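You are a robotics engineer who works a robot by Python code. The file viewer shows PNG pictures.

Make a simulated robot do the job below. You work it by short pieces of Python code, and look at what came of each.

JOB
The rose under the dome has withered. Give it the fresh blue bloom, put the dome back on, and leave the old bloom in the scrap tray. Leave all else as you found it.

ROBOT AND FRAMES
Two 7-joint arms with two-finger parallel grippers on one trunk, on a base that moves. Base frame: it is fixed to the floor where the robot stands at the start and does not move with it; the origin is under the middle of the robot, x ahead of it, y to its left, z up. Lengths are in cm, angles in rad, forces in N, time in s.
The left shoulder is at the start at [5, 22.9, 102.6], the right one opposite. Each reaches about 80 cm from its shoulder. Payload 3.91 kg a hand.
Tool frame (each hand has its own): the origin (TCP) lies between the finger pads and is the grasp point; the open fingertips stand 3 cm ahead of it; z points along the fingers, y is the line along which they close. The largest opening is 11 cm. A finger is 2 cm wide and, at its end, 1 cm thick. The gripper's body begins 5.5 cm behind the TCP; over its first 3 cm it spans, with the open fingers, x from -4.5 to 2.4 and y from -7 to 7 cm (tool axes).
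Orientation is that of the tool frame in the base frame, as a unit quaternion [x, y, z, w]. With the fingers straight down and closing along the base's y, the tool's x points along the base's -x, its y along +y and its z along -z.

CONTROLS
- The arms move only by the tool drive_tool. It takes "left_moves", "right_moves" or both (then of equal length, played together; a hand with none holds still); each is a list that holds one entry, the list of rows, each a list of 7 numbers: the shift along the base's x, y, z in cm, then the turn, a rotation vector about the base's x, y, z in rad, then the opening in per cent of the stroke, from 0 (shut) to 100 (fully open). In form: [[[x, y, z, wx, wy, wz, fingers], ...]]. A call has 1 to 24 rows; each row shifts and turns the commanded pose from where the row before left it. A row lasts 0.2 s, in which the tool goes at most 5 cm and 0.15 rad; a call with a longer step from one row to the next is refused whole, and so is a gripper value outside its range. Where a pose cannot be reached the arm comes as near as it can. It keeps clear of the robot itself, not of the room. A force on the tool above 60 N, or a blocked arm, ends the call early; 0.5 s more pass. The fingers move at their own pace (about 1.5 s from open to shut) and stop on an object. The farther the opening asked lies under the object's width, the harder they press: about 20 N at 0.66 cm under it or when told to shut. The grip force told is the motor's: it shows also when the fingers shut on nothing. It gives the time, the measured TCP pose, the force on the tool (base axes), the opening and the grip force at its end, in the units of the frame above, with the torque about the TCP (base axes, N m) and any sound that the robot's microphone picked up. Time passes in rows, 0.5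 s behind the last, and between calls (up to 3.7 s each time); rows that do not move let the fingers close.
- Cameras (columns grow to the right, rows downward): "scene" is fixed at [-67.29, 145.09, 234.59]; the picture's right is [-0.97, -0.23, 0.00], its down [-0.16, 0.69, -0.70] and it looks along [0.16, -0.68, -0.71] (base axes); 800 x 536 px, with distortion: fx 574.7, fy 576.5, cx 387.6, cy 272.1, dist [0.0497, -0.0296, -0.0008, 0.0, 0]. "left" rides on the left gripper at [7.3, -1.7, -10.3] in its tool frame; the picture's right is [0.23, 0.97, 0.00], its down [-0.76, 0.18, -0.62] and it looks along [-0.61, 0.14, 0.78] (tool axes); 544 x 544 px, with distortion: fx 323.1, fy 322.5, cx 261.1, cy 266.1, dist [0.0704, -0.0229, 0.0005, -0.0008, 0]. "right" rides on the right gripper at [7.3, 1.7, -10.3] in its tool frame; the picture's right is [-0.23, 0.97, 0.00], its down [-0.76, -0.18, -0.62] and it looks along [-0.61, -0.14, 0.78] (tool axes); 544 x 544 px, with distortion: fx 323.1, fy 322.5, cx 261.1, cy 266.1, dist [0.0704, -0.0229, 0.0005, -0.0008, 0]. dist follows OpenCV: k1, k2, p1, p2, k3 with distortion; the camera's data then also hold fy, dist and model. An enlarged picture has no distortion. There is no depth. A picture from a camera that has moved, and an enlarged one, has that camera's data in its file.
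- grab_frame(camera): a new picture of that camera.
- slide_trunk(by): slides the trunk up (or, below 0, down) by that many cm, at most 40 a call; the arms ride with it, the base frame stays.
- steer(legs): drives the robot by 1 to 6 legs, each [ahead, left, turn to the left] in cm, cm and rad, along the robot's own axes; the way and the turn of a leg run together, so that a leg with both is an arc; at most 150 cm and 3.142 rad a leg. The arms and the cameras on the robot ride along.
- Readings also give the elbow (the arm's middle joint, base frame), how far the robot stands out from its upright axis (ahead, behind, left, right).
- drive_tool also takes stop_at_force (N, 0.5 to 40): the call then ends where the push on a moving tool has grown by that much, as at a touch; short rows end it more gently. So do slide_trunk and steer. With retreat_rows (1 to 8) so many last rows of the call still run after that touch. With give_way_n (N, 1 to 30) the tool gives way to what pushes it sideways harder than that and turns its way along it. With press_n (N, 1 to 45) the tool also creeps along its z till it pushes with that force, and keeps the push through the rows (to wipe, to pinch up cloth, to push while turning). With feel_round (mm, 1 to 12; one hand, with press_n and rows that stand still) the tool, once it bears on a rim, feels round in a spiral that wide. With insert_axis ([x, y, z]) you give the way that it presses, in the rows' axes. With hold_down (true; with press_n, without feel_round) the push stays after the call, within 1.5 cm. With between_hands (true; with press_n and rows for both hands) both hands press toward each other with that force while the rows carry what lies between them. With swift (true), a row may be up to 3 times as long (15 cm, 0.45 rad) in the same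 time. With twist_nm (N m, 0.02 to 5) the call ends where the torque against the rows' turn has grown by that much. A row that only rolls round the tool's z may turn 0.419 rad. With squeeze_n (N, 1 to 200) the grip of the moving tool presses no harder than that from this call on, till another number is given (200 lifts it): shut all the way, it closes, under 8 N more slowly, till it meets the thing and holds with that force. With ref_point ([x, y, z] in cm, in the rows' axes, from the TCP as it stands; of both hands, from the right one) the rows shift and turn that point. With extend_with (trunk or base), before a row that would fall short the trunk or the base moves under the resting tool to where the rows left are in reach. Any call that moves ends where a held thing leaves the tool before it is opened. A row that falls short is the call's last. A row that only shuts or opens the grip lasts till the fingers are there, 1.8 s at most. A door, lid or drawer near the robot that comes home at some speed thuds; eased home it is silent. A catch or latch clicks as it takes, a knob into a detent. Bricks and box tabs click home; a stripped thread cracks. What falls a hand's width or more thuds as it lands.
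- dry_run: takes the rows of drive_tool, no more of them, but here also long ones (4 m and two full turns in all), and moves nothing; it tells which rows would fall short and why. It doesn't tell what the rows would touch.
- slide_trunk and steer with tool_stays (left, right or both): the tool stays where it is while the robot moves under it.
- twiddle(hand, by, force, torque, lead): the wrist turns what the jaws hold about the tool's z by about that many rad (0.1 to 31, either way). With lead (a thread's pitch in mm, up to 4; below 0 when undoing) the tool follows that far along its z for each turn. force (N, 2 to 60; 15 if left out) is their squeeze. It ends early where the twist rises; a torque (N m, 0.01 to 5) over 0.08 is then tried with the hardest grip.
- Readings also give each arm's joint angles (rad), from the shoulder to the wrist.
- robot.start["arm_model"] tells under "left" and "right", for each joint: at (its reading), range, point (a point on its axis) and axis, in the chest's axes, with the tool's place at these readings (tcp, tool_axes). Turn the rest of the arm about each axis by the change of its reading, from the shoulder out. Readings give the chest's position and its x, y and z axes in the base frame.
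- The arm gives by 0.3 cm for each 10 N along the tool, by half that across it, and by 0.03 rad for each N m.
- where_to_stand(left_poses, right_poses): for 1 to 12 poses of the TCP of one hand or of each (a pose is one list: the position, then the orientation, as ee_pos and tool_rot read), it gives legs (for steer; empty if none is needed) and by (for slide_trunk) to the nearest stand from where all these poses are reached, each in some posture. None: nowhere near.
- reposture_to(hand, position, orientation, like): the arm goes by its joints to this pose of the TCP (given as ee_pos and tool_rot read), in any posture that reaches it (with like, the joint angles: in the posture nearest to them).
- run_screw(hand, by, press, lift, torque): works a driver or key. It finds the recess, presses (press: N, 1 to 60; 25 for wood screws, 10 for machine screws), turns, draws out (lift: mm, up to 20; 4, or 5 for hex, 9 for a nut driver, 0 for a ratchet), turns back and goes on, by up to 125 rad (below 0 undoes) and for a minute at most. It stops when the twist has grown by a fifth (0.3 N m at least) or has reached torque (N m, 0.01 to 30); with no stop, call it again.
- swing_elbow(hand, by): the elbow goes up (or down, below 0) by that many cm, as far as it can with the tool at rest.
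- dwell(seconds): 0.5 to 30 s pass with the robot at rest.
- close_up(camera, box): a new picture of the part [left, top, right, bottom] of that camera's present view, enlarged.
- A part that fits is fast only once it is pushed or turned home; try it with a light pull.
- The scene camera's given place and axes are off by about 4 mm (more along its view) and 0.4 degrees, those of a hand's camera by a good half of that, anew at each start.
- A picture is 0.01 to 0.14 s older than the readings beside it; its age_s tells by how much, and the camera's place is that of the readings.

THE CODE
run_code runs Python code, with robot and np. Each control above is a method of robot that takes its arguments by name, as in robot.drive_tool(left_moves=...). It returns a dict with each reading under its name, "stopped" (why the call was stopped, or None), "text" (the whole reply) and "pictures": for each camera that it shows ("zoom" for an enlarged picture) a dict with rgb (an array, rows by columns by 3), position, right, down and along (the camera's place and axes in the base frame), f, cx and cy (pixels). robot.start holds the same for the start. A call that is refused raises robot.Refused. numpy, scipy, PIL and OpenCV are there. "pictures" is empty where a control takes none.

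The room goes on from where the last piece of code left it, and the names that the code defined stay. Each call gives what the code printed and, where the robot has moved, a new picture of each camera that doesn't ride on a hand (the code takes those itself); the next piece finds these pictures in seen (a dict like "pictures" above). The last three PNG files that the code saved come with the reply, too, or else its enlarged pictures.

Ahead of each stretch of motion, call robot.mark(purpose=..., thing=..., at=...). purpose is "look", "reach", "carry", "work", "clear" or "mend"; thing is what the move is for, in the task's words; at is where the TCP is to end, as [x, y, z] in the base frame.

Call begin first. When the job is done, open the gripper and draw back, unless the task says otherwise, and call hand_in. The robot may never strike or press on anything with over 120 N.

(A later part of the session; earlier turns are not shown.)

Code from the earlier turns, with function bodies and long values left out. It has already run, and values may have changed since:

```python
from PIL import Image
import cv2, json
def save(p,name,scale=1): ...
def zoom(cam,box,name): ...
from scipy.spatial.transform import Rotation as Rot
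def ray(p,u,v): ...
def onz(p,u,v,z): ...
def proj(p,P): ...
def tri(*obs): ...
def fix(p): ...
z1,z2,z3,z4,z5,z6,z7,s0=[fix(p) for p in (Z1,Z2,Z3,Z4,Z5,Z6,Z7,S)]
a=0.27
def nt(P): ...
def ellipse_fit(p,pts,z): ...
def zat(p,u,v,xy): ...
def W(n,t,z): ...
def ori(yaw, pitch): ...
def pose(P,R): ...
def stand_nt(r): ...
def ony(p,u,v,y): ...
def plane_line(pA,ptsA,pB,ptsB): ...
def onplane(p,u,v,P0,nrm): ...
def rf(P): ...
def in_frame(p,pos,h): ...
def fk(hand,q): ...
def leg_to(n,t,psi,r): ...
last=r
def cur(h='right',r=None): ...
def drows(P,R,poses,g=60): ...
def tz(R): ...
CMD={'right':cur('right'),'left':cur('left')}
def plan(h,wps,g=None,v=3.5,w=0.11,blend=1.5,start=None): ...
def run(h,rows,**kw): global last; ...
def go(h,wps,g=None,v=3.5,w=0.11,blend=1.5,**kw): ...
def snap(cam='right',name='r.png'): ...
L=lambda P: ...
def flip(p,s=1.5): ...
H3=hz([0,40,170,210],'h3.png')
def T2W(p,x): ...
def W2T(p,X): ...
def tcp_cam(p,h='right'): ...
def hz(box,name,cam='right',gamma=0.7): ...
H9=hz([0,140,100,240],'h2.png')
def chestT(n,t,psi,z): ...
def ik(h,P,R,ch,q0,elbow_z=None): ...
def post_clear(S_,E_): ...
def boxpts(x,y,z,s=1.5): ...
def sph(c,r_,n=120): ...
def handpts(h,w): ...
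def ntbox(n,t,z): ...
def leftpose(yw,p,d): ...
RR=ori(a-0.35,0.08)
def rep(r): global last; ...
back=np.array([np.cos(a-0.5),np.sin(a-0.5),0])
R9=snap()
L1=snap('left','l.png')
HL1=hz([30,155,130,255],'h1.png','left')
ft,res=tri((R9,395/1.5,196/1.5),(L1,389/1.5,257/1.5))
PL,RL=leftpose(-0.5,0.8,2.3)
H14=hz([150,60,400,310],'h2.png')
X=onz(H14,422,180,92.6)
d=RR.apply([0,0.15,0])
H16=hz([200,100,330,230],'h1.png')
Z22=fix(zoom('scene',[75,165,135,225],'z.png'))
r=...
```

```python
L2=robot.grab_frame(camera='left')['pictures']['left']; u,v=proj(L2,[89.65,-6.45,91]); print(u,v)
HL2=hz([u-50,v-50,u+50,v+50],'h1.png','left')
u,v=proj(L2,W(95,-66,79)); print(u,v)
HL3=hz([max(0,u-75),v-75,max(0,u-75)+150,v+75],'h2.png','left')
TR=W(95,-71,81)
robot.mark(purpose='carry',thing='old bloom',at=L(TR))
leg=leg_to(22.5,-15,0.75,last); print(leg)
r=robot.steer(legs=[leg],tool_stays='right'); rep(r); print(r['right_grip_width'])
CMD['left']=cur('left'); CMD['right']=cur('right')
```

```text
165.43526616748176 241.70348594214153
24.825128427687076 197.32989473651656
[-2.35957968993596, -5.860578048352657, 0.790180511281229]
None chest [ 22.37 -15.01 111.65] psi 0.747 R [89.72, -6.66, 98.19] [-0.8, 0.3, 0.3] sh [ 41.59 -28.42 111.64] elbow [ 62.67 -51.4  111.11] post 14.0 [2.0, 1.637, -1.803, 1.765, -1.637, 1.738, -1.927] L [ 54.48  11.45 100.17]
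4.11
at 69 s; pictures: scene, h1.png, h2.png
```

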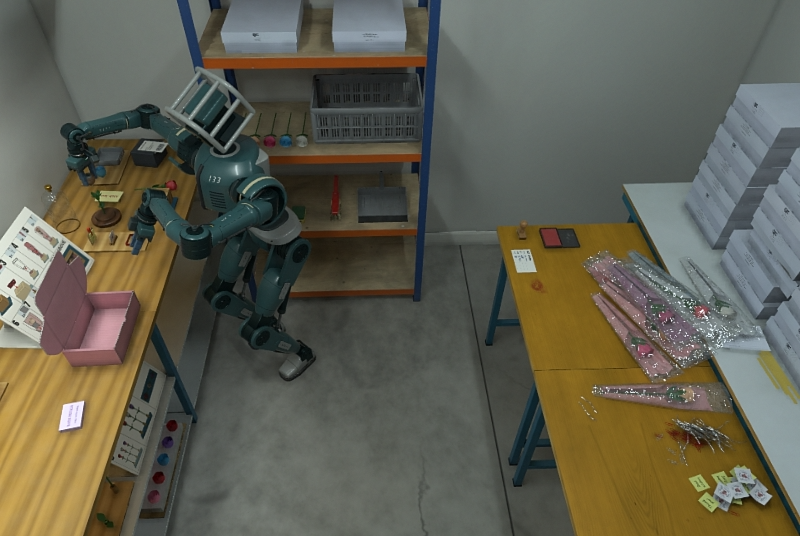

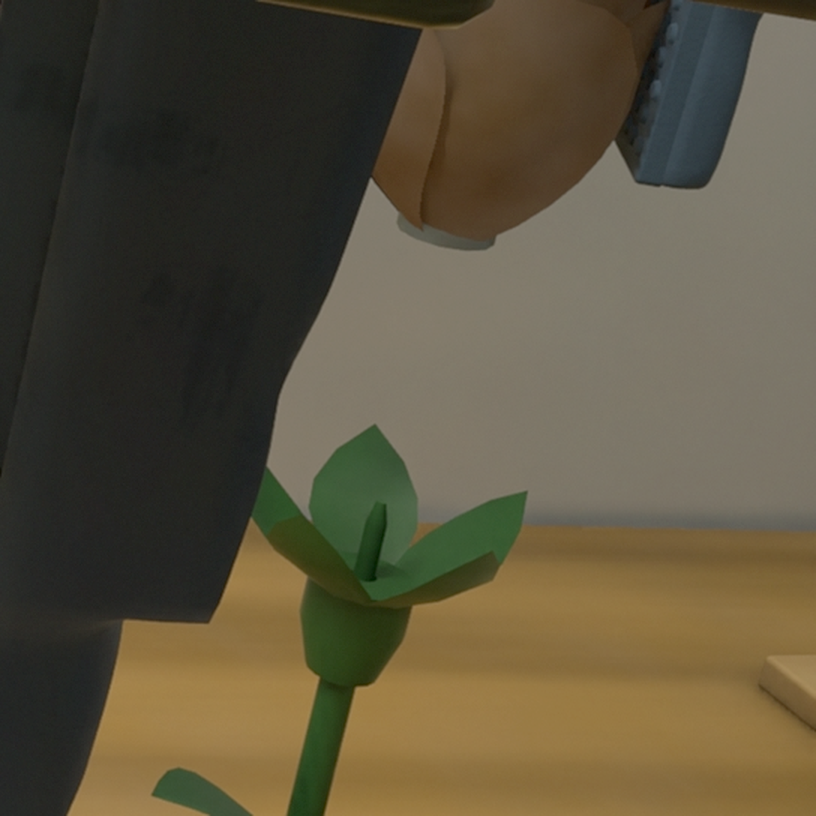

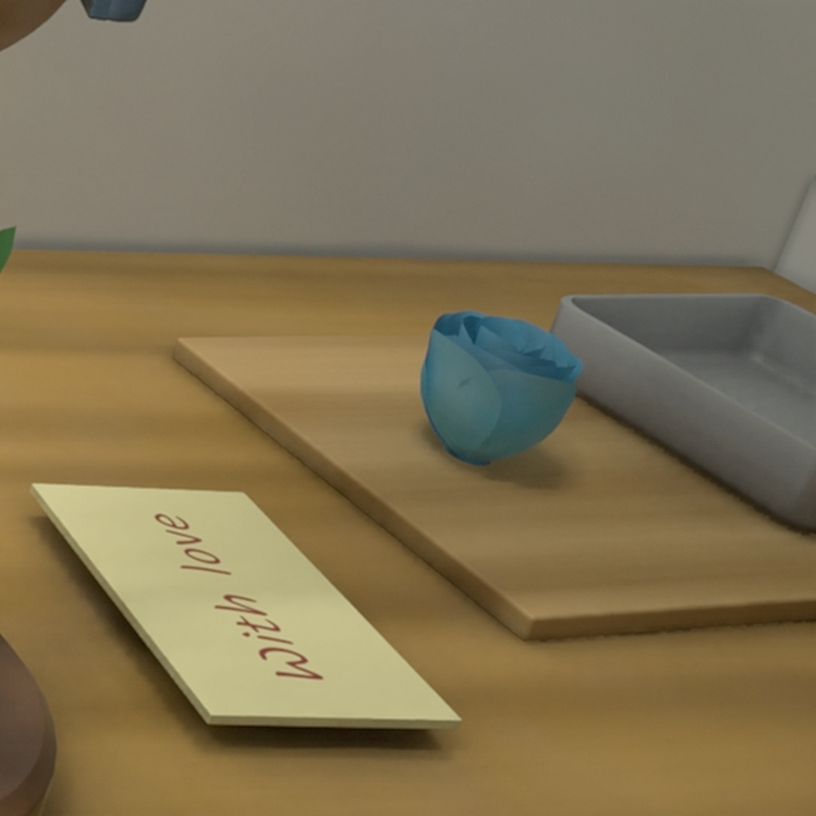

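```python
for nm,o in dict(pin=((H16,442,451),(HL2,381,504),(Z22,320,258)),seat=((H16,444,507),(HL2,365,577)),
  blue_spot=((H9,421,397),(HL1,404,368),(H3,560,342),(HL3,464,383),(z3,240,398)),
  blue_collar=((H9,474,528),(HL1,415,552),(H3,591,402),(HL3,470,454),(z3,259,430)),
  blue_top=((H9,497,285),(HL1,472,298),(H3,602,268),(HL3,508,345),(z3,231,345)),
  tray1=((H3,655,121),(z3,162,256),(H9,590,85),(HL3,566,299)),tray2=((HL3,765,295),(z3,230,110)),board2=((H3,735,728),(z3,437,508),(HL3,531,620)),
  oldcollar=((HL2,446,236),(Z22,283,180))).items():
    X,res=tri(*o); print(nm,X,nt(X),np.round(res,2)); globals()['X_'+nm]=X
print('old collar in tool',W2T(H16,X_oldcollar))
print('tray rim',[nt(onz(z3,u,v,80.45)) for u,v in [(158,255),(228,108),(483,98),(425,248)]])
print('black box',nt(onz(z1,456,137,76.2)),zat(z1,439,86,onz(z1,456,137,76.2)[:2]),[nt(onz(z1,u,v,83.5)) for u,v in [(439,86),(481,32),(565,40)]])
```

```text
pin [89.68 -6.49 89.42] [ 84.7  -30.18  89.42] [0.07 0.11 0.13]
seat [89.78 -6.48 88.06] [ 84.8  -30.19  88.06] [0.02 0.02]
blue_spot [105.85 -29.3   80.13] [ 94.2  -56.47  80.13] [0.13 0.11 0.02 0.07 0.16]
blue_collar [107.16 -31.04  77.02] [ 95.   -58.5   77.02] [0.2  0.11 0.05 0.06 0.24]
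blue_top [107.08 -31.05  81.11] [ 94.92 -58.48  81.11] [0.23 0.17 0.07 0.09 0.3 ]
tray1 [114.89 -37.56  79.77] [100.71 -66.84  79.77] [0.1  0.18 0.15 0.06]
tray2 [118.16 -47.22  79.88] [101.28 -77.03  79.88] [0.35 0.35]
board2 [ 97.99 -28.5   76.8 ] [ 86.83 -53.6   76.8 ] [0.05 0.13 0.14]
oldcollar [89.77 -6.56 93.66] [ 84.77 -30.27  93.66] [0.14 0.14]
old collar in tool [ 0.08 -0.09  4.54]
tray rim [array([100.38, -66.23,  80.45]), array([100.84, -76.77,  80.45]), array([ 90.4 , -77.13,  80.45]), array([ 89.67, -66.33,  80.45])]
black box [ 83.63 -68.04  76.2 ] [ 98.57 -43.43  83.41] [array([ 83.35, -68.01,  83.5 ]), array([ 81.42, -79.4 ,  83.5 ]), array([ 70.79, -77.27,  83.5 ])]
at 69 s; pictures: none, as the robot has not moved
```

```python
RT=ori(a-0.66,0.65)
PT=W(95.2,-71.5,80.0)-RT.apply([0,0,2.4])
robot.mark(purpose='carry',thing='old bloom',at=L(PT))
rows=plan('right',[(PT+[-0.8,0.8,8],RT),(PT+[0,0,1.2],RT)],v=3.2,blend=2.5)
txt=robot.dry_run(right_moves=[rows+[[0,0,-2.4,0,0,0,0]]])['text']; print(len(rows),txt,PT)
if txt.startswith('every'):
    r=run('right',rows); rep(r)
R10=snap(); Z23=fix(zoom('scene',[75,110,175,190],'z.png'))
```

```text
17 every row is in reach [109.48 -42.96  81.91]
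stopped: None ["right joints allow a turn about the tool's z of: [5.934, -0.524]"] | pos [109.24 -43.19  83.03] err [-0.24 -0.23 -0.08] rot err [-5. -1.  2.] F [-0.5, 0.1, 0.1] T [-0.01, 0.0, -0.02] w 4.07 gf 20.3 | elbow [ 56.84 -54.81 105.8 ] chest z 111.6 q [2.157, 1.908, -2.3, 0.85, -1.976, 0.75, -2.524]
None chest [ 22.35 -15.   111.6 ] psi 0.747 R [109.24, -43.19, 83.03] [-0.5, 0.1, 0.1] sh [ 41.57 -28.41 111.6 ] elbow [ 56.84 -54.81 105.8 ] post 11.0 [2.157, 1.908, -2.3, 0.85, -1.976, 0.75, -2.524] L [ 54.46  11.46 100.18]
z.png (538, 800, 3) 3896.6 2160.1 1084.5
at 74 s; pictures: scene, r.png, z.png
```

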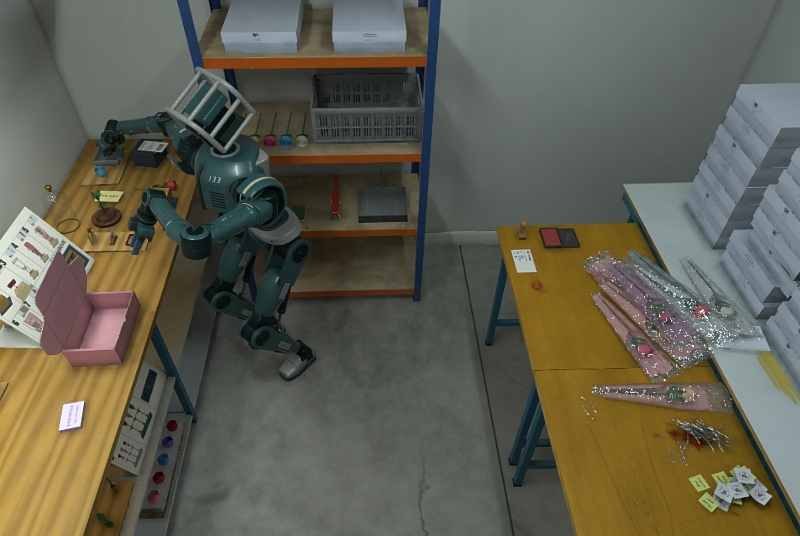

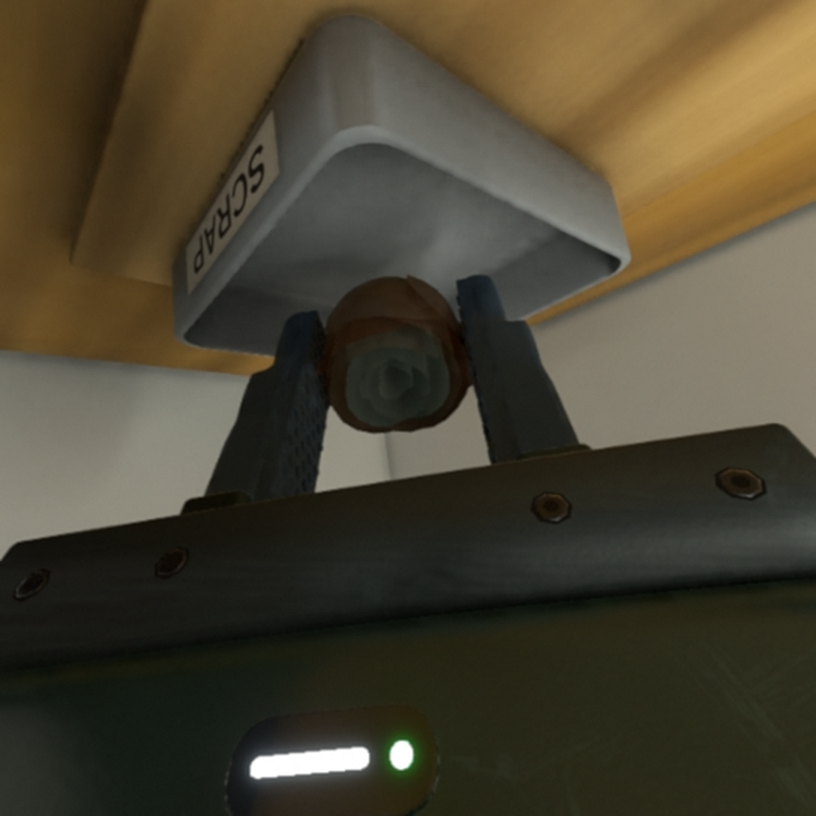

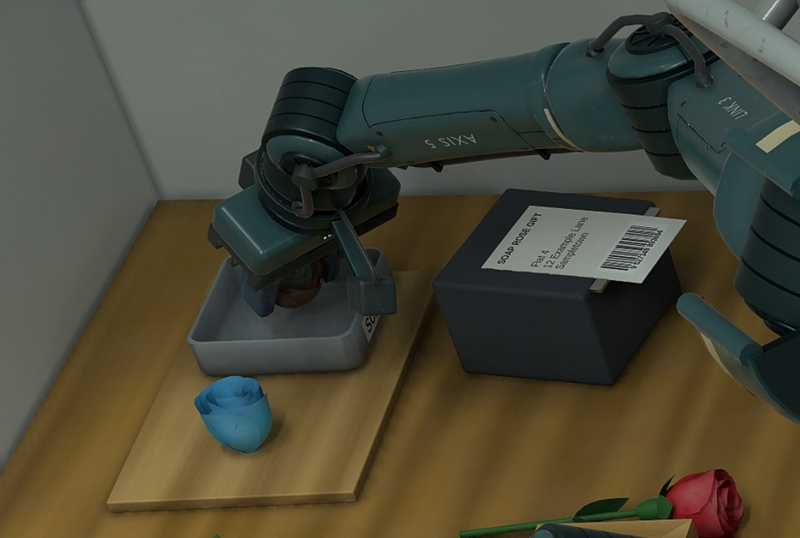

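```python
r=run('right',[[0,0,-0.22,0,0,0,0]]*10,stop_at_force=2.5)
if r['stopped']:
    robot.mark(purpose='clear',thing='old bloom',at=L(CMD['right'][0]+[0,0,5]))
    r=run('right',[[0,0,0,0,0,0,50]])
    R11=snap('right','r0.png')
    RB=ori(a-0.45,0.6); BLUE=np.array([107.12,-31.04,79.95]); PB=BLUE-RB.apply([0,0,1.3])
    robot.mark(purpose='reach',thing='fresh blue bloom',at=L(PB))
    P0=CMD['right'][0]
    rows=plan('right',[(P0+[-0.8,0.3,5.5],RT),(PB-6.5*tz(RB),RB)],g=66,v=2.6,blend=1.2)
    for i in range(2): rows[i][6]=50.
    r=run('right',rows); rep(r)
    H18=hz([170,100,370,300],'h1.png'); R12=snap()
Z24=fix(zoom('scene',[75,110,175,190],'z.png'))
```

```text
(cmd reset; planned [109.48 -42.96  80.91] )
stopped: stopped in row 10 (right hand): the force on the tool changed by as much as was asked; the commanded pose now lies on the row's line, as far along as the tool got ["right joints allow a turn about the tool's z of: [5.76, -0.524]", "stopped in row 10 (right hand): the force on the tool changed by as much as was asked; the commanded pose now lies on the row's line, as far along as the tool got"] | pos [109.23 -43.14  81.24] err [0. 0. 0.] rot err [0. 0. 0.] F [0.4, 0.0, 1.6] T [0.0, 0.0, 0.01] w 4.07 gf 19.4 | elbow [ 57.55 -53.98 105.59] chest z 111.6 q [2.215, 1.89, -2.431, 0.806, -1.927, 0.691, -2.517]
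stopped: None ["right joints allow a turn about the tool's z of: [5.76, -0.524]"] | pos [109.14 -43.16  81.29] err [-0.09 -0.02  0.05] rot err [0. 0. 0.] F [-0.2, -0.3, 0.1] T [-0.01, 0.01, 0.03] w 5.48 gf 0.0 | elbow [ 57.49 -54.6  105.4 ] chest z 111.6 q [2.21, 1.894, -2.423, 0.808, -1.929, 0.691, -2.52]
stopped: None ["right joints allow a turn about the tool's z of: [5.76, -0.873]"] | pos [102.85 -30.23  86.39] err [0.06 0.02 0.  ] rot err [ 4. -4. -9.] F [-0.8, -1.2, -0.7] T [0.03, 0.0, -0.01] w 7.28 gf 0.1 | elbow [ 52.35 -56.97 106.15] chest z 111.66 q [1.927, 2.061, -2.014, 1.513, -2.176, 1.0, -2.274]
None chest [ 22.35 -15.   111.66] psi 0.747 R [102.85, -30.23, 86.39] [-0.8, -1.2, -0.7] sh [ 41.57 -28.41 111.66] elbow [ 52.35 -56.97 106.15] post 8.4 [1.927, 2.061, -2.014, 1.513, -2.176, 1.0, -2.274] L [ 54.46  11.45 100.17]
z.png (538, 800, 3) 3896.6 2160.1 1084.5
at 79 s; pictures: scene, h1.png, r.png, z.png
```

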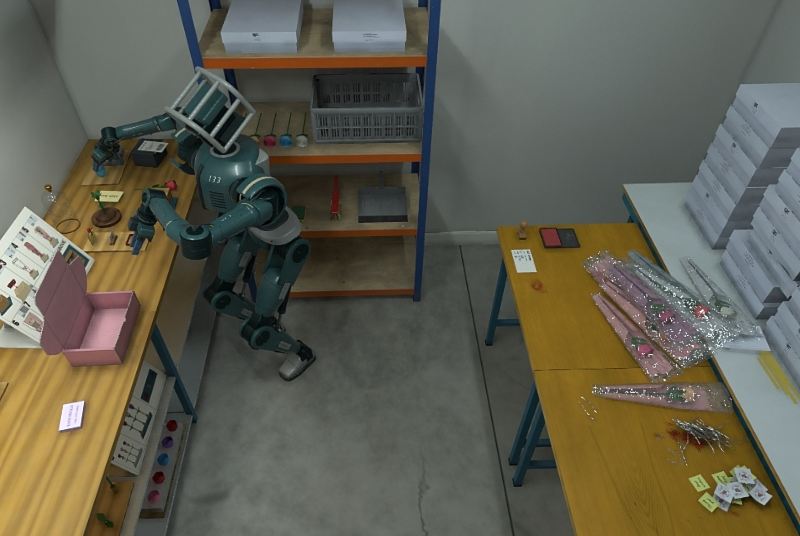

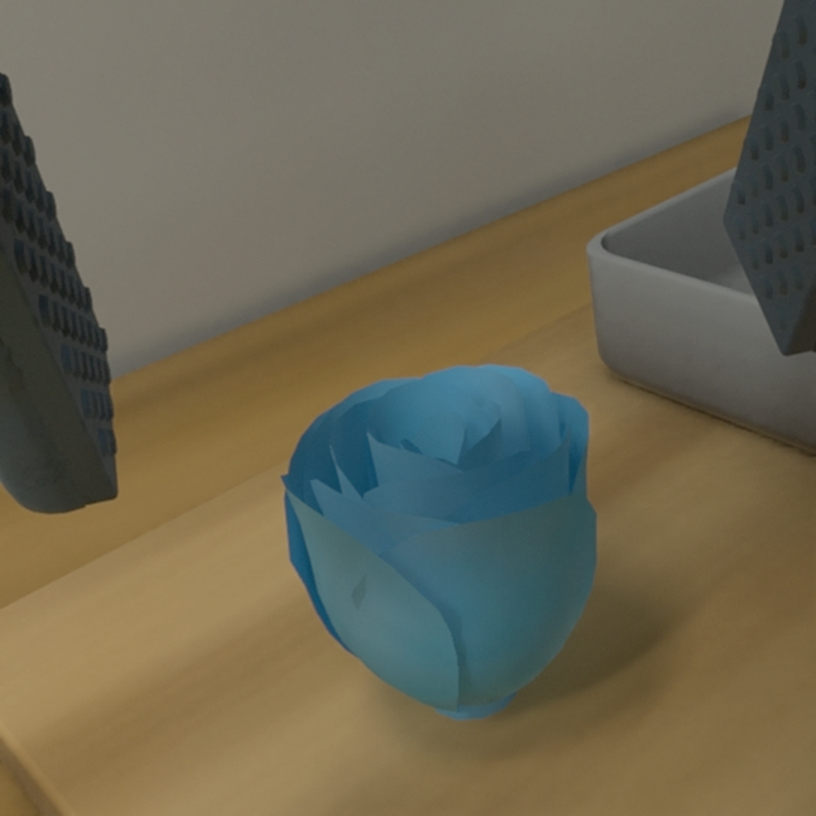

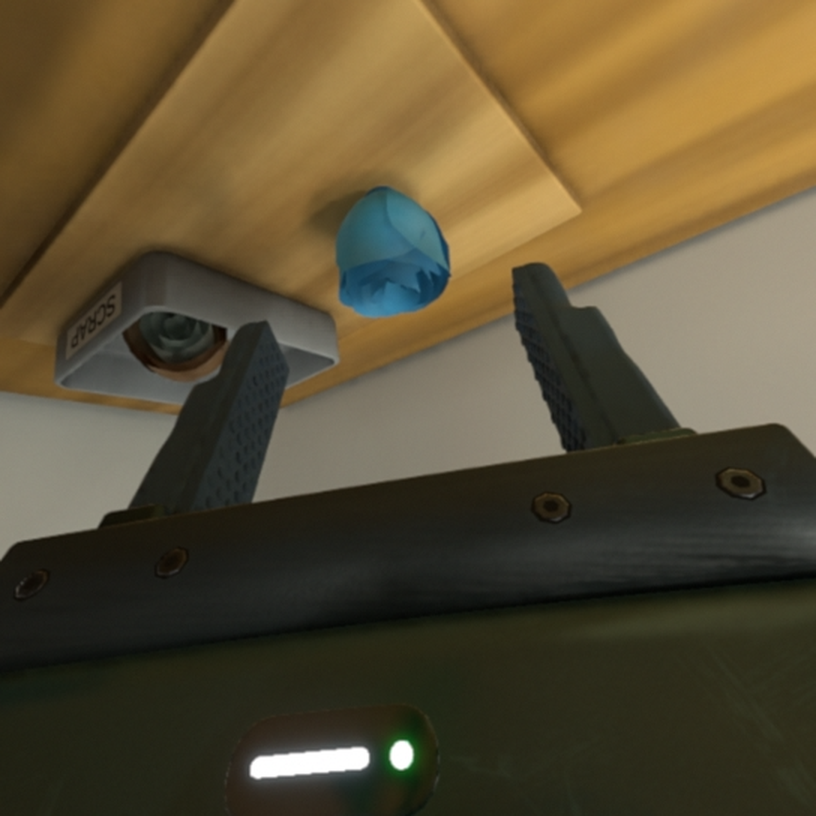

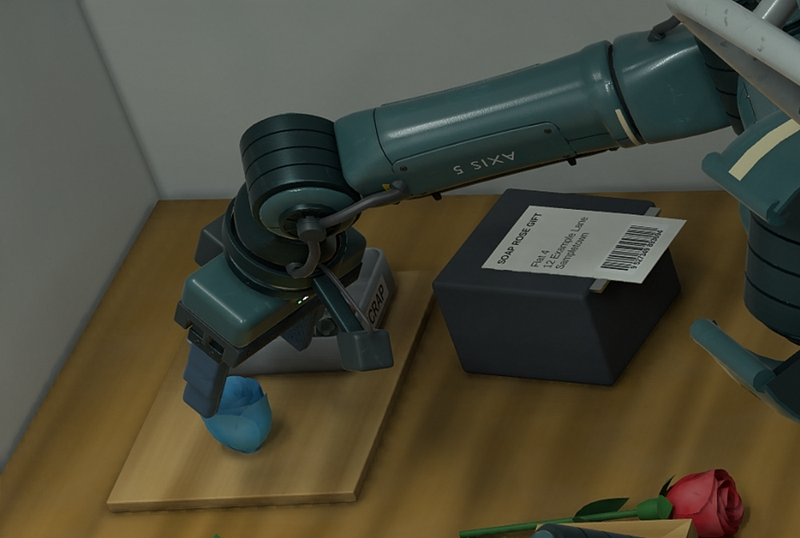

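```python
Xs,res=tri((H18,359,592),(H9,421,397),(HL1,404,368),(HL3,464,383)); print(Xs,res)
bx=np.array([107.14,-31.04])
for uv in [(436,450),(442,545),(471,694)]: X=zat(H18,*uv,bx); print(uv,X,W2T(H18,X))
Xc=zat(H18,471,694,bx); Xg=(zat(H18,436,450,bx)+Xc)/2; Xg[2]=Xc[2]+2.9
d=Xg-T2W(H18,[0,0,1.3]); print(d)
r=go('right',[(CMD['right'][0]+d,RB)],g=55,v=1.8); rep(r)
H19=hz([140,90,400,350],'h1.png')
print(W2T(H19,Xg))
```

```text
[106.05 -29.44  79.98] [0.1318971359379027, 0.11289949011667515, 0.16692209026091068, 0.06147244986764607]
(436, 450) [107.09 -31.22  80.94] [-0.62 -0.04  6.89]
(442, 545) [107.12 -31.1   79.41] [0.23 0.08 8.16]
(471, 694) [107.1  -31.18  76.79] [ 1.73 -0.02 10.31]
[ 3.62 -0.7  -5.5 ]
stopped: None ["right joints allow a turn about the tool's z of: [5.76, -0.698]"] | pos [106.41 -31.01  80.92] err [ 0.   -0.06  0.03] rot err [5. 0. 1.] F [0.4, 0.6, 0.8] T [0.01, 0.01, -0.01] w 6.07 gf 0.0 | elbow [ 56.66 -55.27 106.85] chest z 111.64 q [2.007, 1.904, -2.304, 1.23, -2.059, 0.761, -2.299]
None chest [ 22.36 -15.01 111.64] psi 0.747 R [106.41, -31.01, 80.92] [0.4, 0.6, 0.8] sh [ 41.58 -28.41 111.64] elbow [ 56.66 -55.27 106.85] post 10.8 [2.007, 1.904, -2.304, 1.23, -2.059, 0.761, -2.299] L [ 54.47  11.46 100.18]
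[ 0.14 -0.13  1.32]
at 81 s; pictures: scene, h1.png
```

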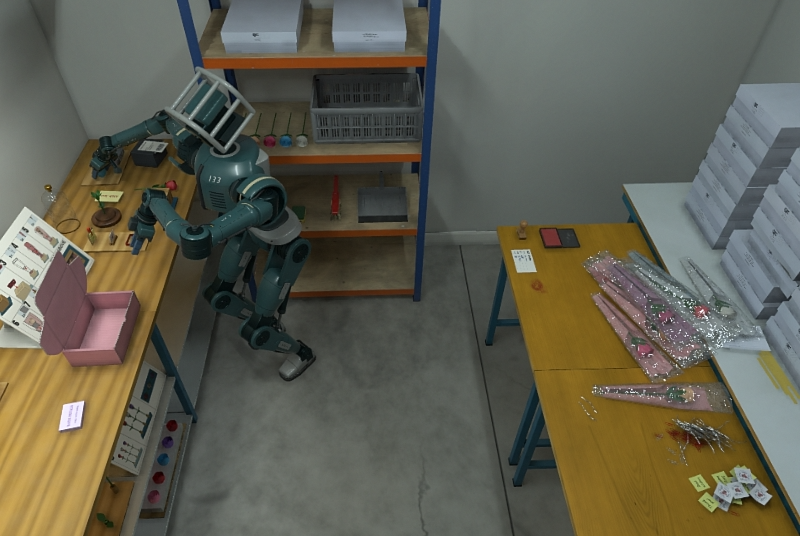

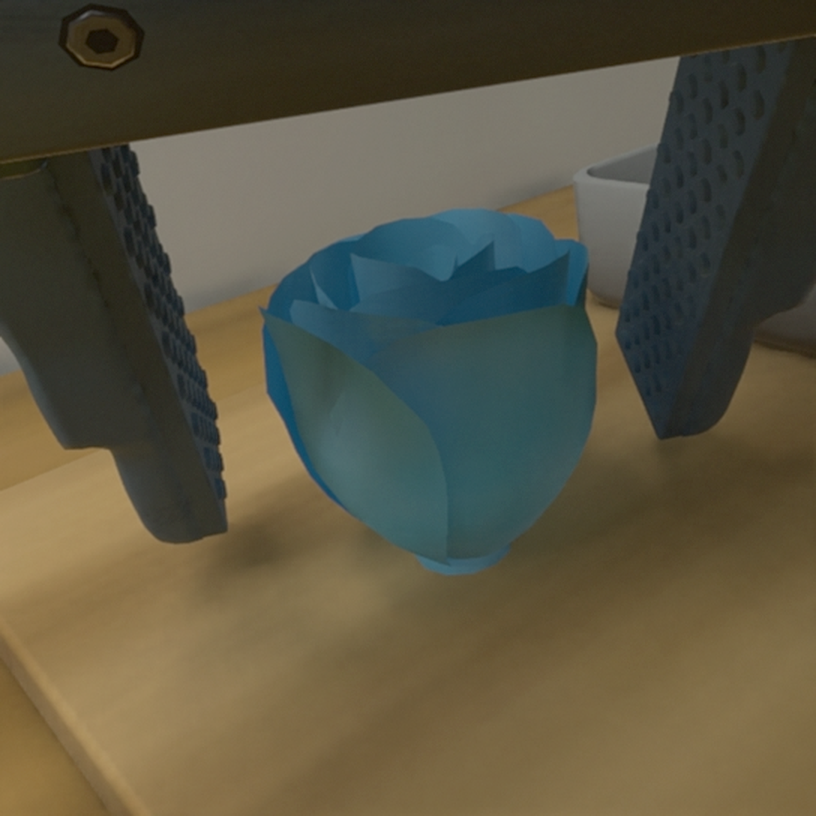

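```python
r=run('right',[[0,0,0,0,0,0,0]],squeeze_n=18)
H20=hz([140,90,400,350],'h1.png')
SEAT=np.array([89.72,-6.48,88.06])
RS=ori(a-0.12,0.6)
COL=np.array([1.75,0,3.7])
PS=SEAT-RS.apply(COL)   # TCP with the bloom home
P0=CMD['right'][0]
wps=[(P0+[0,0.3,6],RB),(W(91,-44,95),ori(a-0.3,0.6)),(PS+[0,0,4],RS)]
rows=plan('right',wps,v=3,blend=3)
print(len(rows),robot.dry_run(right_moves=[rows])['text'])
sh=np.array([41.58,-28.41,111.64]); P,R=CMD['right']; domec=nt([102.26,1.2,0])[:2]
for row in rows:
    P=P+row[:3]; R=Rot.from_rotvec(row[3:6])*R; w_=nt(P-19*tz(R)); dv=w_-sh; D=np.linalg.norm(dv)
    al=np.arccos((31.07**2+D*D-30.07**2)/(2*31.07*D)); side=np.array([dv[1],-dv[0],0])/np.linalg.norm(dv[:2]); E=sh+31.07*(np.cos(al)*dv/D+np.sin(al)*side)
    X=np.array([nt(x) for x in P+R.apply(handpts('right',4.4))])
    print(nt(P),'post',post_clear(sh,E).round(1),'dome',(np.linalg.norm(X[:,:2]-domec,axis=1).min()-4.6).round(1))
```

```text
stopped: None ["right joints allow a turn about the tool's z of: [5.76, -0.698]"] | pos [106.41 -31.    80.95] err [ 0.   -0.05  0.06] rot err [ 6. -0. -1.] F [0.5, -0.8, -0.3] T [-0.04, 0.02, 0.02] w 4.25 gf 17.7 | elbow [ 56.66 -55.27 106.85] chest z 111.64 q [2.007, 1.904, -2.302, 1.23, -2.059, 0.761, -2.299]
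15 every row is in reach
[ 94.31 -58.16  81.89] post 10.3 dome 19.3
[ 94.34 -58.04  84.04] post 10.1 dome 19.1
[ 94.19 -57.23  86.49] post 9.9 dome 18.5
[ 93.78 -55.44  88.32] post 9.7 dome 17.2
[ 93.19 -53.01  89.75] post 9.5 dome 15.4
[ 92.6  -50.58  91.17] post 9.5 dome 13.5
[ 92.   -48.14  92.59] post 9.5 dome 11.4
[ 91.38 -45.7   93.95] post 9.7 dome 9.5
[ 90.51 -43.2   94.87] post 9.8 dome 7.9
[ 89.34 -40.65  95.27] post 9.9 dome 6.9
[ 88.06 -38.08  95.47] post 10.1 dome 6.8
[ 86.78 -35.5   95.67] post 10.5 dome 6.3
[ 85.51 -32.93  95.88] post 10.9 dome 6.3
[ 84.55 -31.    96.03] post 11.4 dome 6.8
[ 84.1 -30.1  96.1] post 11.6 dome 7.2
at 82 s; pictures: scene, h1.png
```

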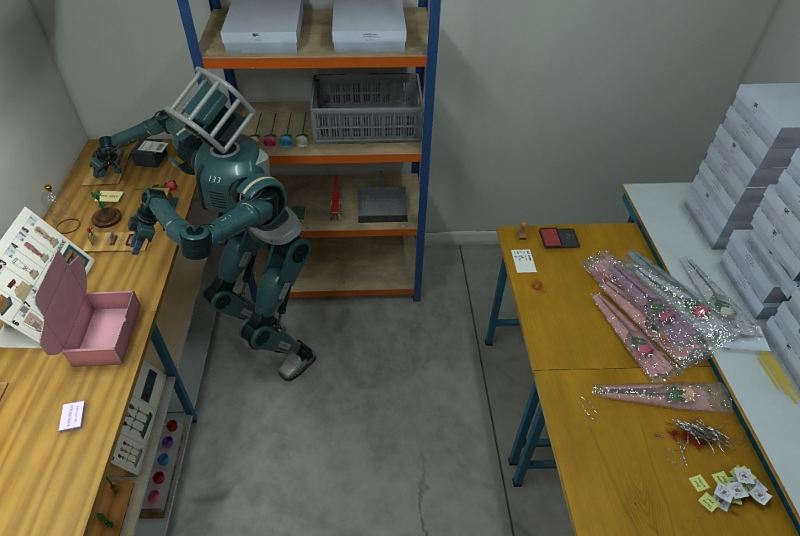

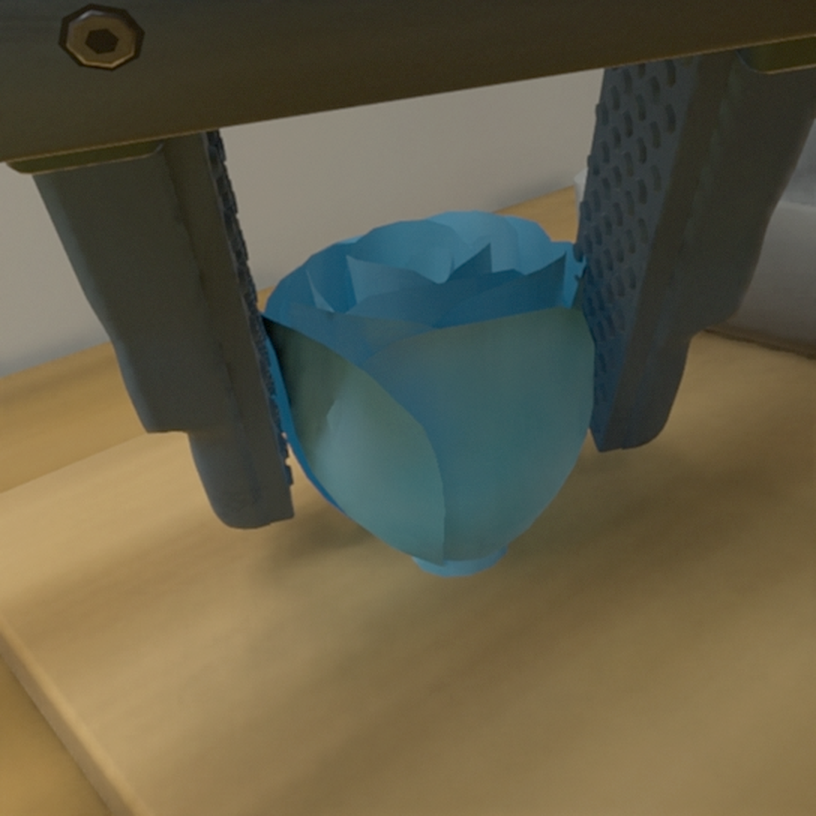

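```python
robot.mark(purpose='carry',thing='fresh blue bloom',at=L(PS))
r=run('right',rows); rep(r)
H21=hz([140,90,400,350],'h1.png'); H22=hz([200,90,310,200],'h2.png')
Z25=fix(zoom('scene',[78,168,118,204],'z.png'))
```

```text
stopped: None ["right joints allow a turn about the tool's z of: [5.236, -1.047]"] | pos [88.98 -6.56 95.98] err [-0.1   0.02 -0.12] rot err [-0.  2. -8.] F [0.0, -0.6, 0.3] T [0.02, 0.0, 0.01] w 4.25 gf 17.4 | elbow [ 58.53 -54.26 108.78] chest z 111.54 q [1.957, 1.829, -1.887, 2.182, -2.182, 1.475, -1.904]
None chest [ 22.45 -14.96 111.54] psi 0.747 R [88.98, -6.56, 95.98] [0.0, -0.6, 0.3] sh [ 41.68 -28.37 111.54] elbow [ 58.53 -54.26 108.78] post 11.9 [1.957, 1.829, -1.887, 2.182, -2.182, 1.475, -1.904] L [ 54.46  11.47 100.19]
z.png (538, 800, 3) 8668.9 4718.5 1547.3
at 85 s; pictures: scene, h1.png, h2.png, z.png
```

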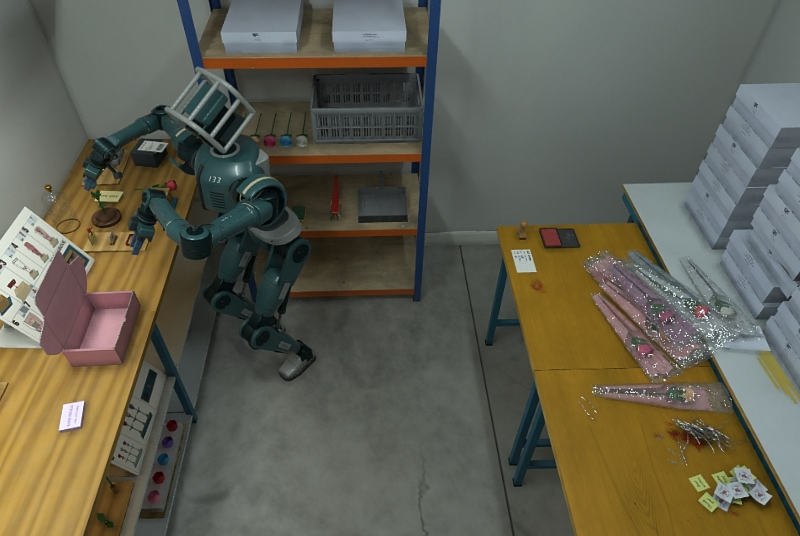

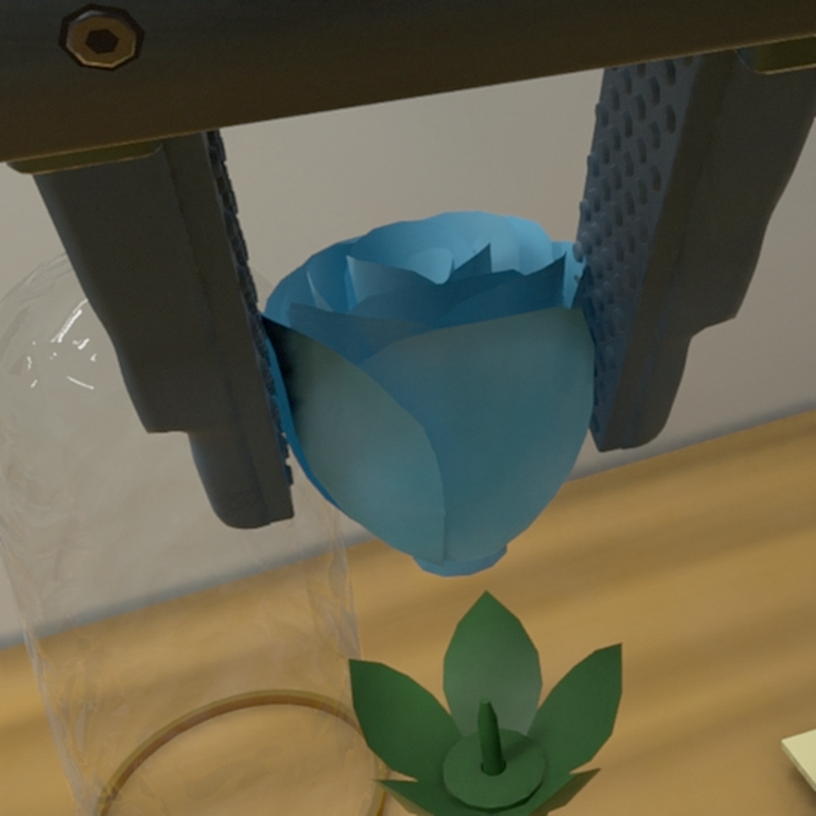

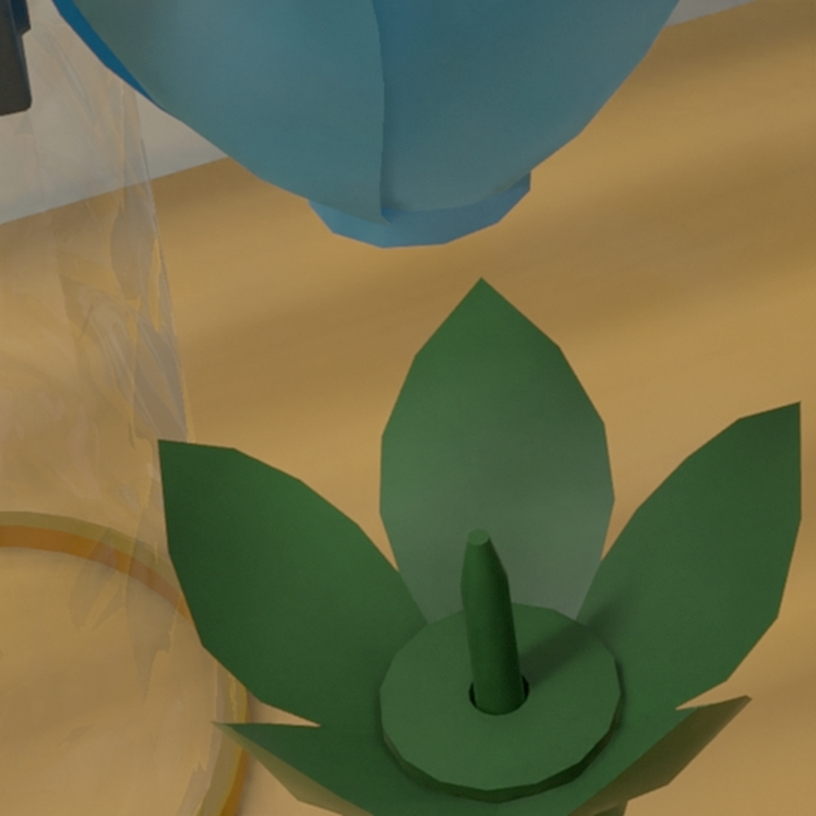

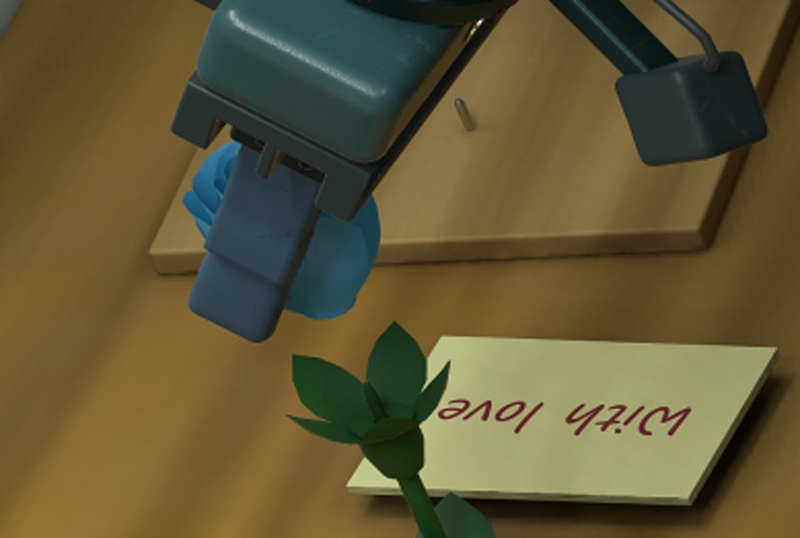

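```python
colpts=[(310,205),(332,233),(384,247),(443,244),(496,223),(530,189)]
for z in (91.7,91.85,92.0,92.15,92.3): print(z,ellipse_fit(H22,colpts,z))
print('pin',tri((H22,479,537),(Z25,367,385)),'seat',tri((H22,499,694),(Z25,381,418)))
print('sepals',tri((H22,482,278),(Z25,293,353)),tri((H22,800,402),(Z25,395,321)),tri((H22,159,440),(Z25,287,415)))
seatpts=[(380,704),(386,741),(412,770),(452,788),(499,790),(545,781),(584,760),(612,727),(620,690),(609,654),(586,625)]
print('seat disc',ellipse_fit(H22,seatpts,88.06))
print('pin with H16',tri((H22,479,537),(H16,442,451),(HL2,381,504)))
# collar size from the earlier views of the blue bloom on its peg
bx=np.array([107.14,-31.1])
print('collar dia',np.linalg.norm(zat(HL1,363,540,bx)-zat(HL1,464,566,bx)),np.linalg.norm(zat(H9,419,519,bx)-zat(H9,530,540,bx)),np.linalg.norm(zat(HL2,397,224,X_oldcollar[:2])-zat(HL2,495,243,X_oldcollar[:2])))
Z26=fix(zoom('scene',[84,180,106,202],'z.png'))
im=cv2.resize((255*(Z26['rgb']/255.)**0.6).astype(np.uint8),None,fx=1.4,fy=1.4)
for z,col in ((91.85,(255,0,0)),(92.15,(255,255,0))):
    c,rr,_=ellipse_fit(H22,colpts,z)
    for th in np.linspace(0,2*np.pi,24,endpoint=False):
        u,v=proj(Z26,[c[0]+rr*np.cos(th),c[1]+rr*np.sin(th),z])*1.4; cv2.circle(im,(int(u),int(v)),1,col,-1)
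Image.fromarray(im).save('ov.png')
```

```text
91.7 (array([90.2 , -6.59]), np.float64(0.7222715880929472), np.float64(0.009528370707220457))
91.85 (array([89.97, -6.6 ]), np.float64(0.7097611102301618), np.float64(0.00936332964906017))
92.0 (array([89.74, -6.6 ]), np.float64(0.6972506323753986), np.float64(0.009198288587098036))
92.15 (array([89.51, -6.6 ]), np.float64(0.6847401545231205), np.float64(0.009033247523945409))
92.3 (array([89.28, -6.6 ]), np.float64(0.6722296766639957), np.float64(0.008868206465337702))
pin (array([89.78, -6.66, 89.34]), [0.04971657366173129, 0.04971657366176237]) seat (array([89.74, -6.65, 88.18]), [0.1130985574126525, 0.11309855741267207])
sepals (array([92.  , -6.95, 89.74]), [0.09495068186468475, 0.094950681864703]) (array([90.2 , -8.88, 89.71]), [0.07037392460159526, 0.07037392460160682]) (array([90.68, -4.6 , 89.73]), [0.05987338012945923, 0.059873380129451585])
seat disc (array([89.72, -6.64]), np.float64(0.8034004693580195), np.float64(0.01420573183317908))
pin with H16 (array([89.86, -6.55, 89.21]), [0.11243048036078587, 0.06990501437660995, 0.056647129733725446])
collar dia 1.3829862913859685 1.364756991752912 1.373874001882899
z.png (538, 800, 3) 8999.1 4929.2 1518.0
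at 85 s; pictures: z.png, ov.png
```

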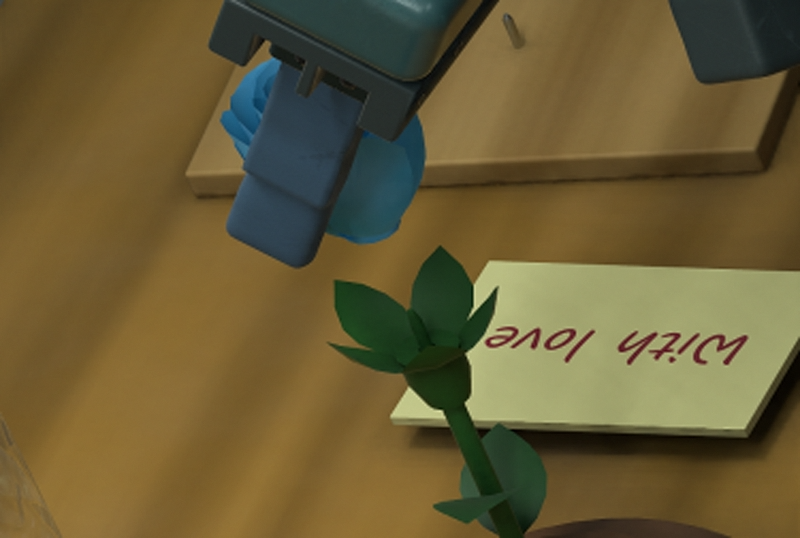

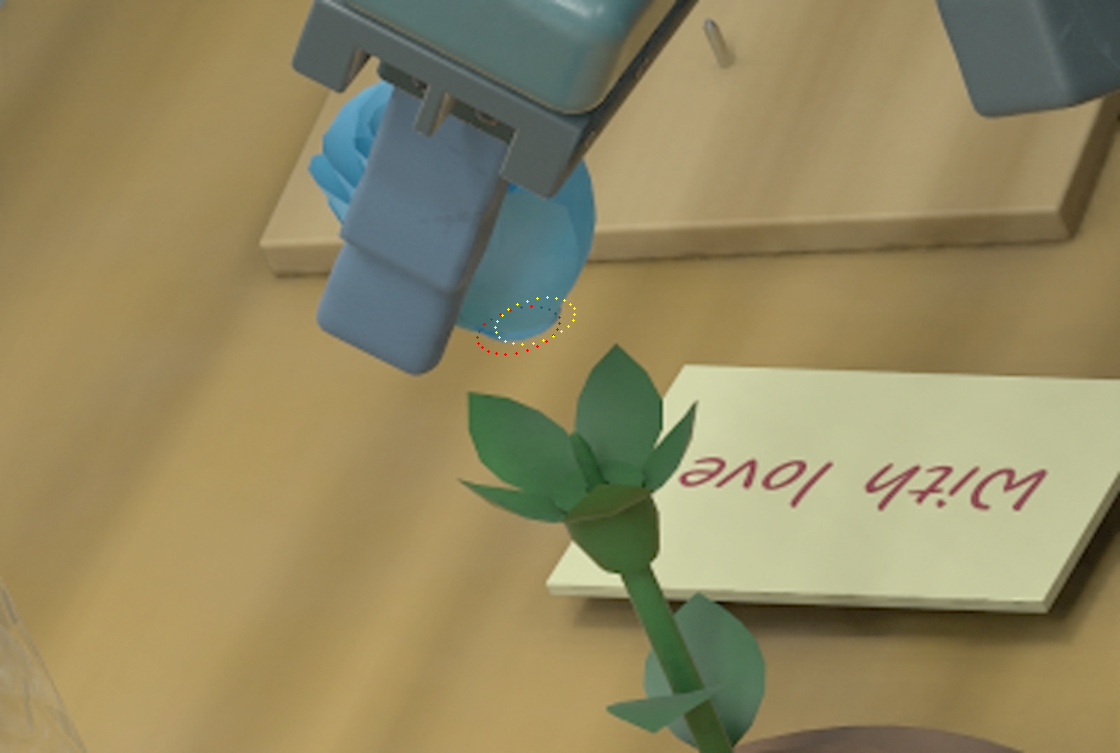

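```python
r=run('right',[[-0.012,-0.012,-dz,0,0,0,0] for dz in (0.6,0.8,0.6,0.25)])
H23=hz([205,125,305,225],'h2.png'); Z27=fix(zoom('scene',[84,180,106,202],'z.png'))
```

```text
stopped: None ["right joints allow a turn about the tool's z of: [5.236, -1.047]"] | pos [88.97 -6.59 93.75] err [-0.06  0.03 -0.1 ] rot err [-0.  2. -8.] F [-0.3, -0.2, -0.7] T [0.01, -0.06, -0.02] w 4.25 gf 17.2 | elbow [ 58.1  -54.69 108.79] chest z 111.54 q [1.913, 1.833, -1.93, 2.178, -2.229, 1.407, -1.868]
z.png (538, 800, 3) 8999.1 4929.2 1518.0
at 86 s; pictures: scene, h2.png, z.png
```

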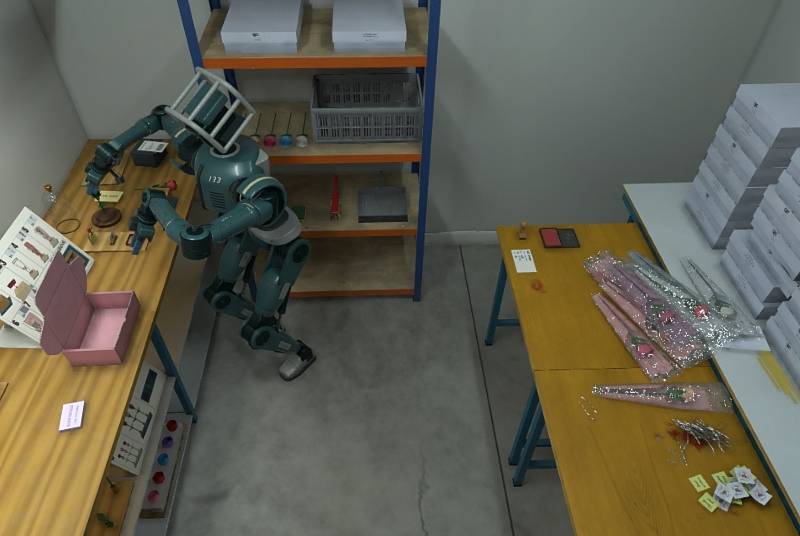

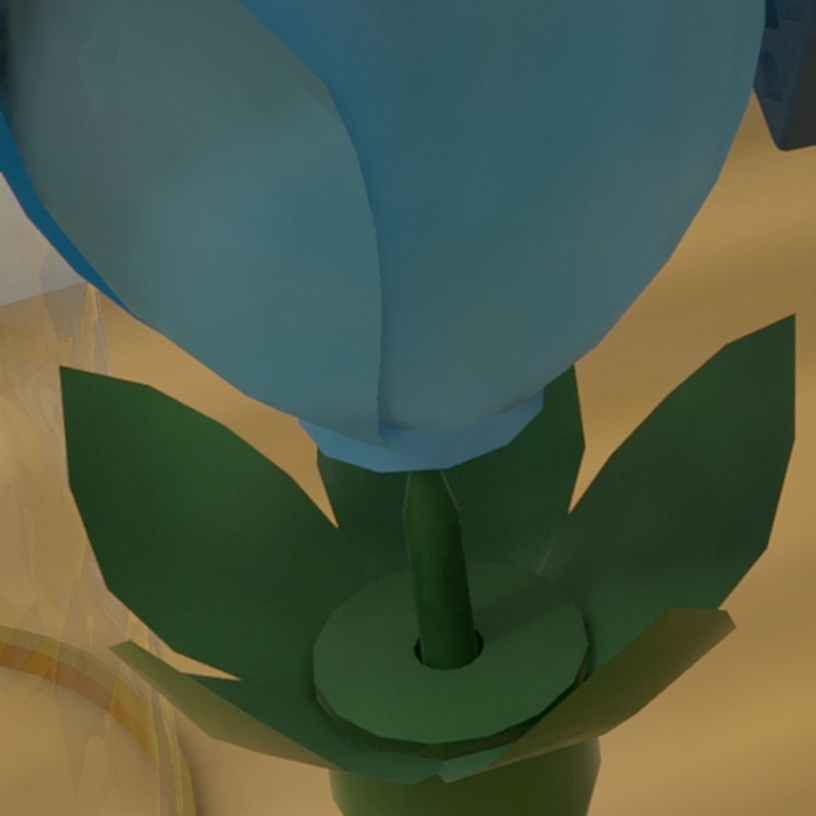

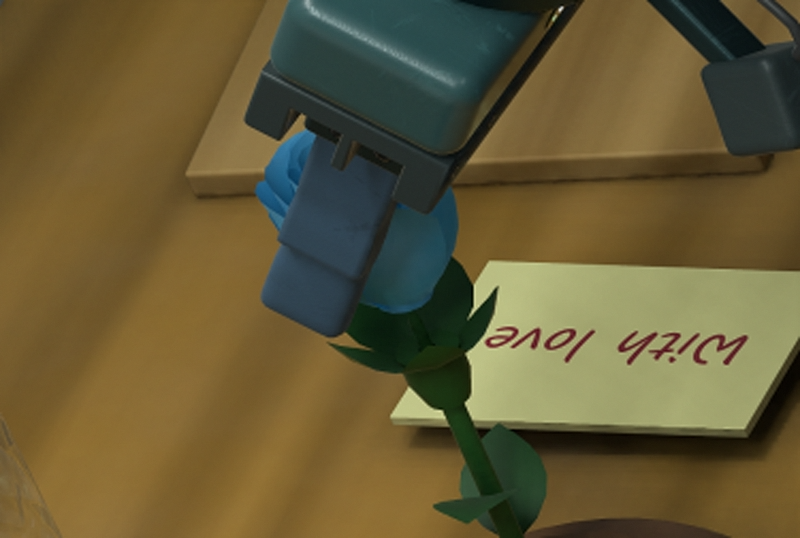

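```python
def circ_known(p,pts,rad,z0):
    c,rr,_=ellipse_fit(p,pts,z0); o=np.array(p['position']); return o+(np.array([*c,z0])-o)*rad/rr
cc=circ_known(H23,[(301,425),(324,455),(380,472),(445,468),(506,445),(543,408)],0.70,89.7)
sc=circ_known(H23,[(314,683),(343,714),(392,736),(450,743),(506,735),(552,713),(581,680),(588,640),(572,604),(313,650)],0.80,88.06)
print(cc,sc,sc-cc)
robot.mark(purpose='work',thing='fresh blue bloom',at=L(CMD['right'][0]+[0,0,sc[2]-cc[2]]))
Z_HOME=cur()[0][2]+sc[2]-cc[2]; print('home z',Z_HOME)
if np.linalg.norm((sc-cc)[:2])<0.3:
    r=run('right',[[0,0,-0.12,0,0,0,0]]*16,stop_at_force=4)
H24=hz([205,125,305,225],'h2.png'); Z28=fix(zoom('scene',[75,175,135,230],'z.png'))
```

```text
[89.89 -6.59 89.71] [89.91 -6.56 88.02] [ 0.02  0.03 -1.7 ]
home z 92.05330158445875
(cmd reset; planned [89.03 -6.62 91.93] )
stopped: stopped in row 12 (right hand): the force on the tool changed by as much as was asked; the commanded pose now lies on the row's line, as far along as the tool got ["right joints allow a turn about the tool's z of: [5.236, -1.222]", "stopped in row 12 (right hand): the force on the tool changed by as much as was asked; the commanded pose now lies on the row's line, as far along as the tool got"] | pos [89.12 -6.4  92.8 ] err [0. 0. 0.] rot err [0. 0. 0.] F [-0.8, 0.3, 0.9] T [-0.01, 0.0, 0.03] w 4.25 gf 17.1 | elbow [ 58.11 -54.57 108.83] chest z 111.54 q [1.888, 1.831, -1.948, 2.173, -2.248, 1.375, -1.848]
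z.png (538, 800, 3) 5675.1 3160.1 946.0
at 89 s; pictures: scene, h2.png, z.png
```

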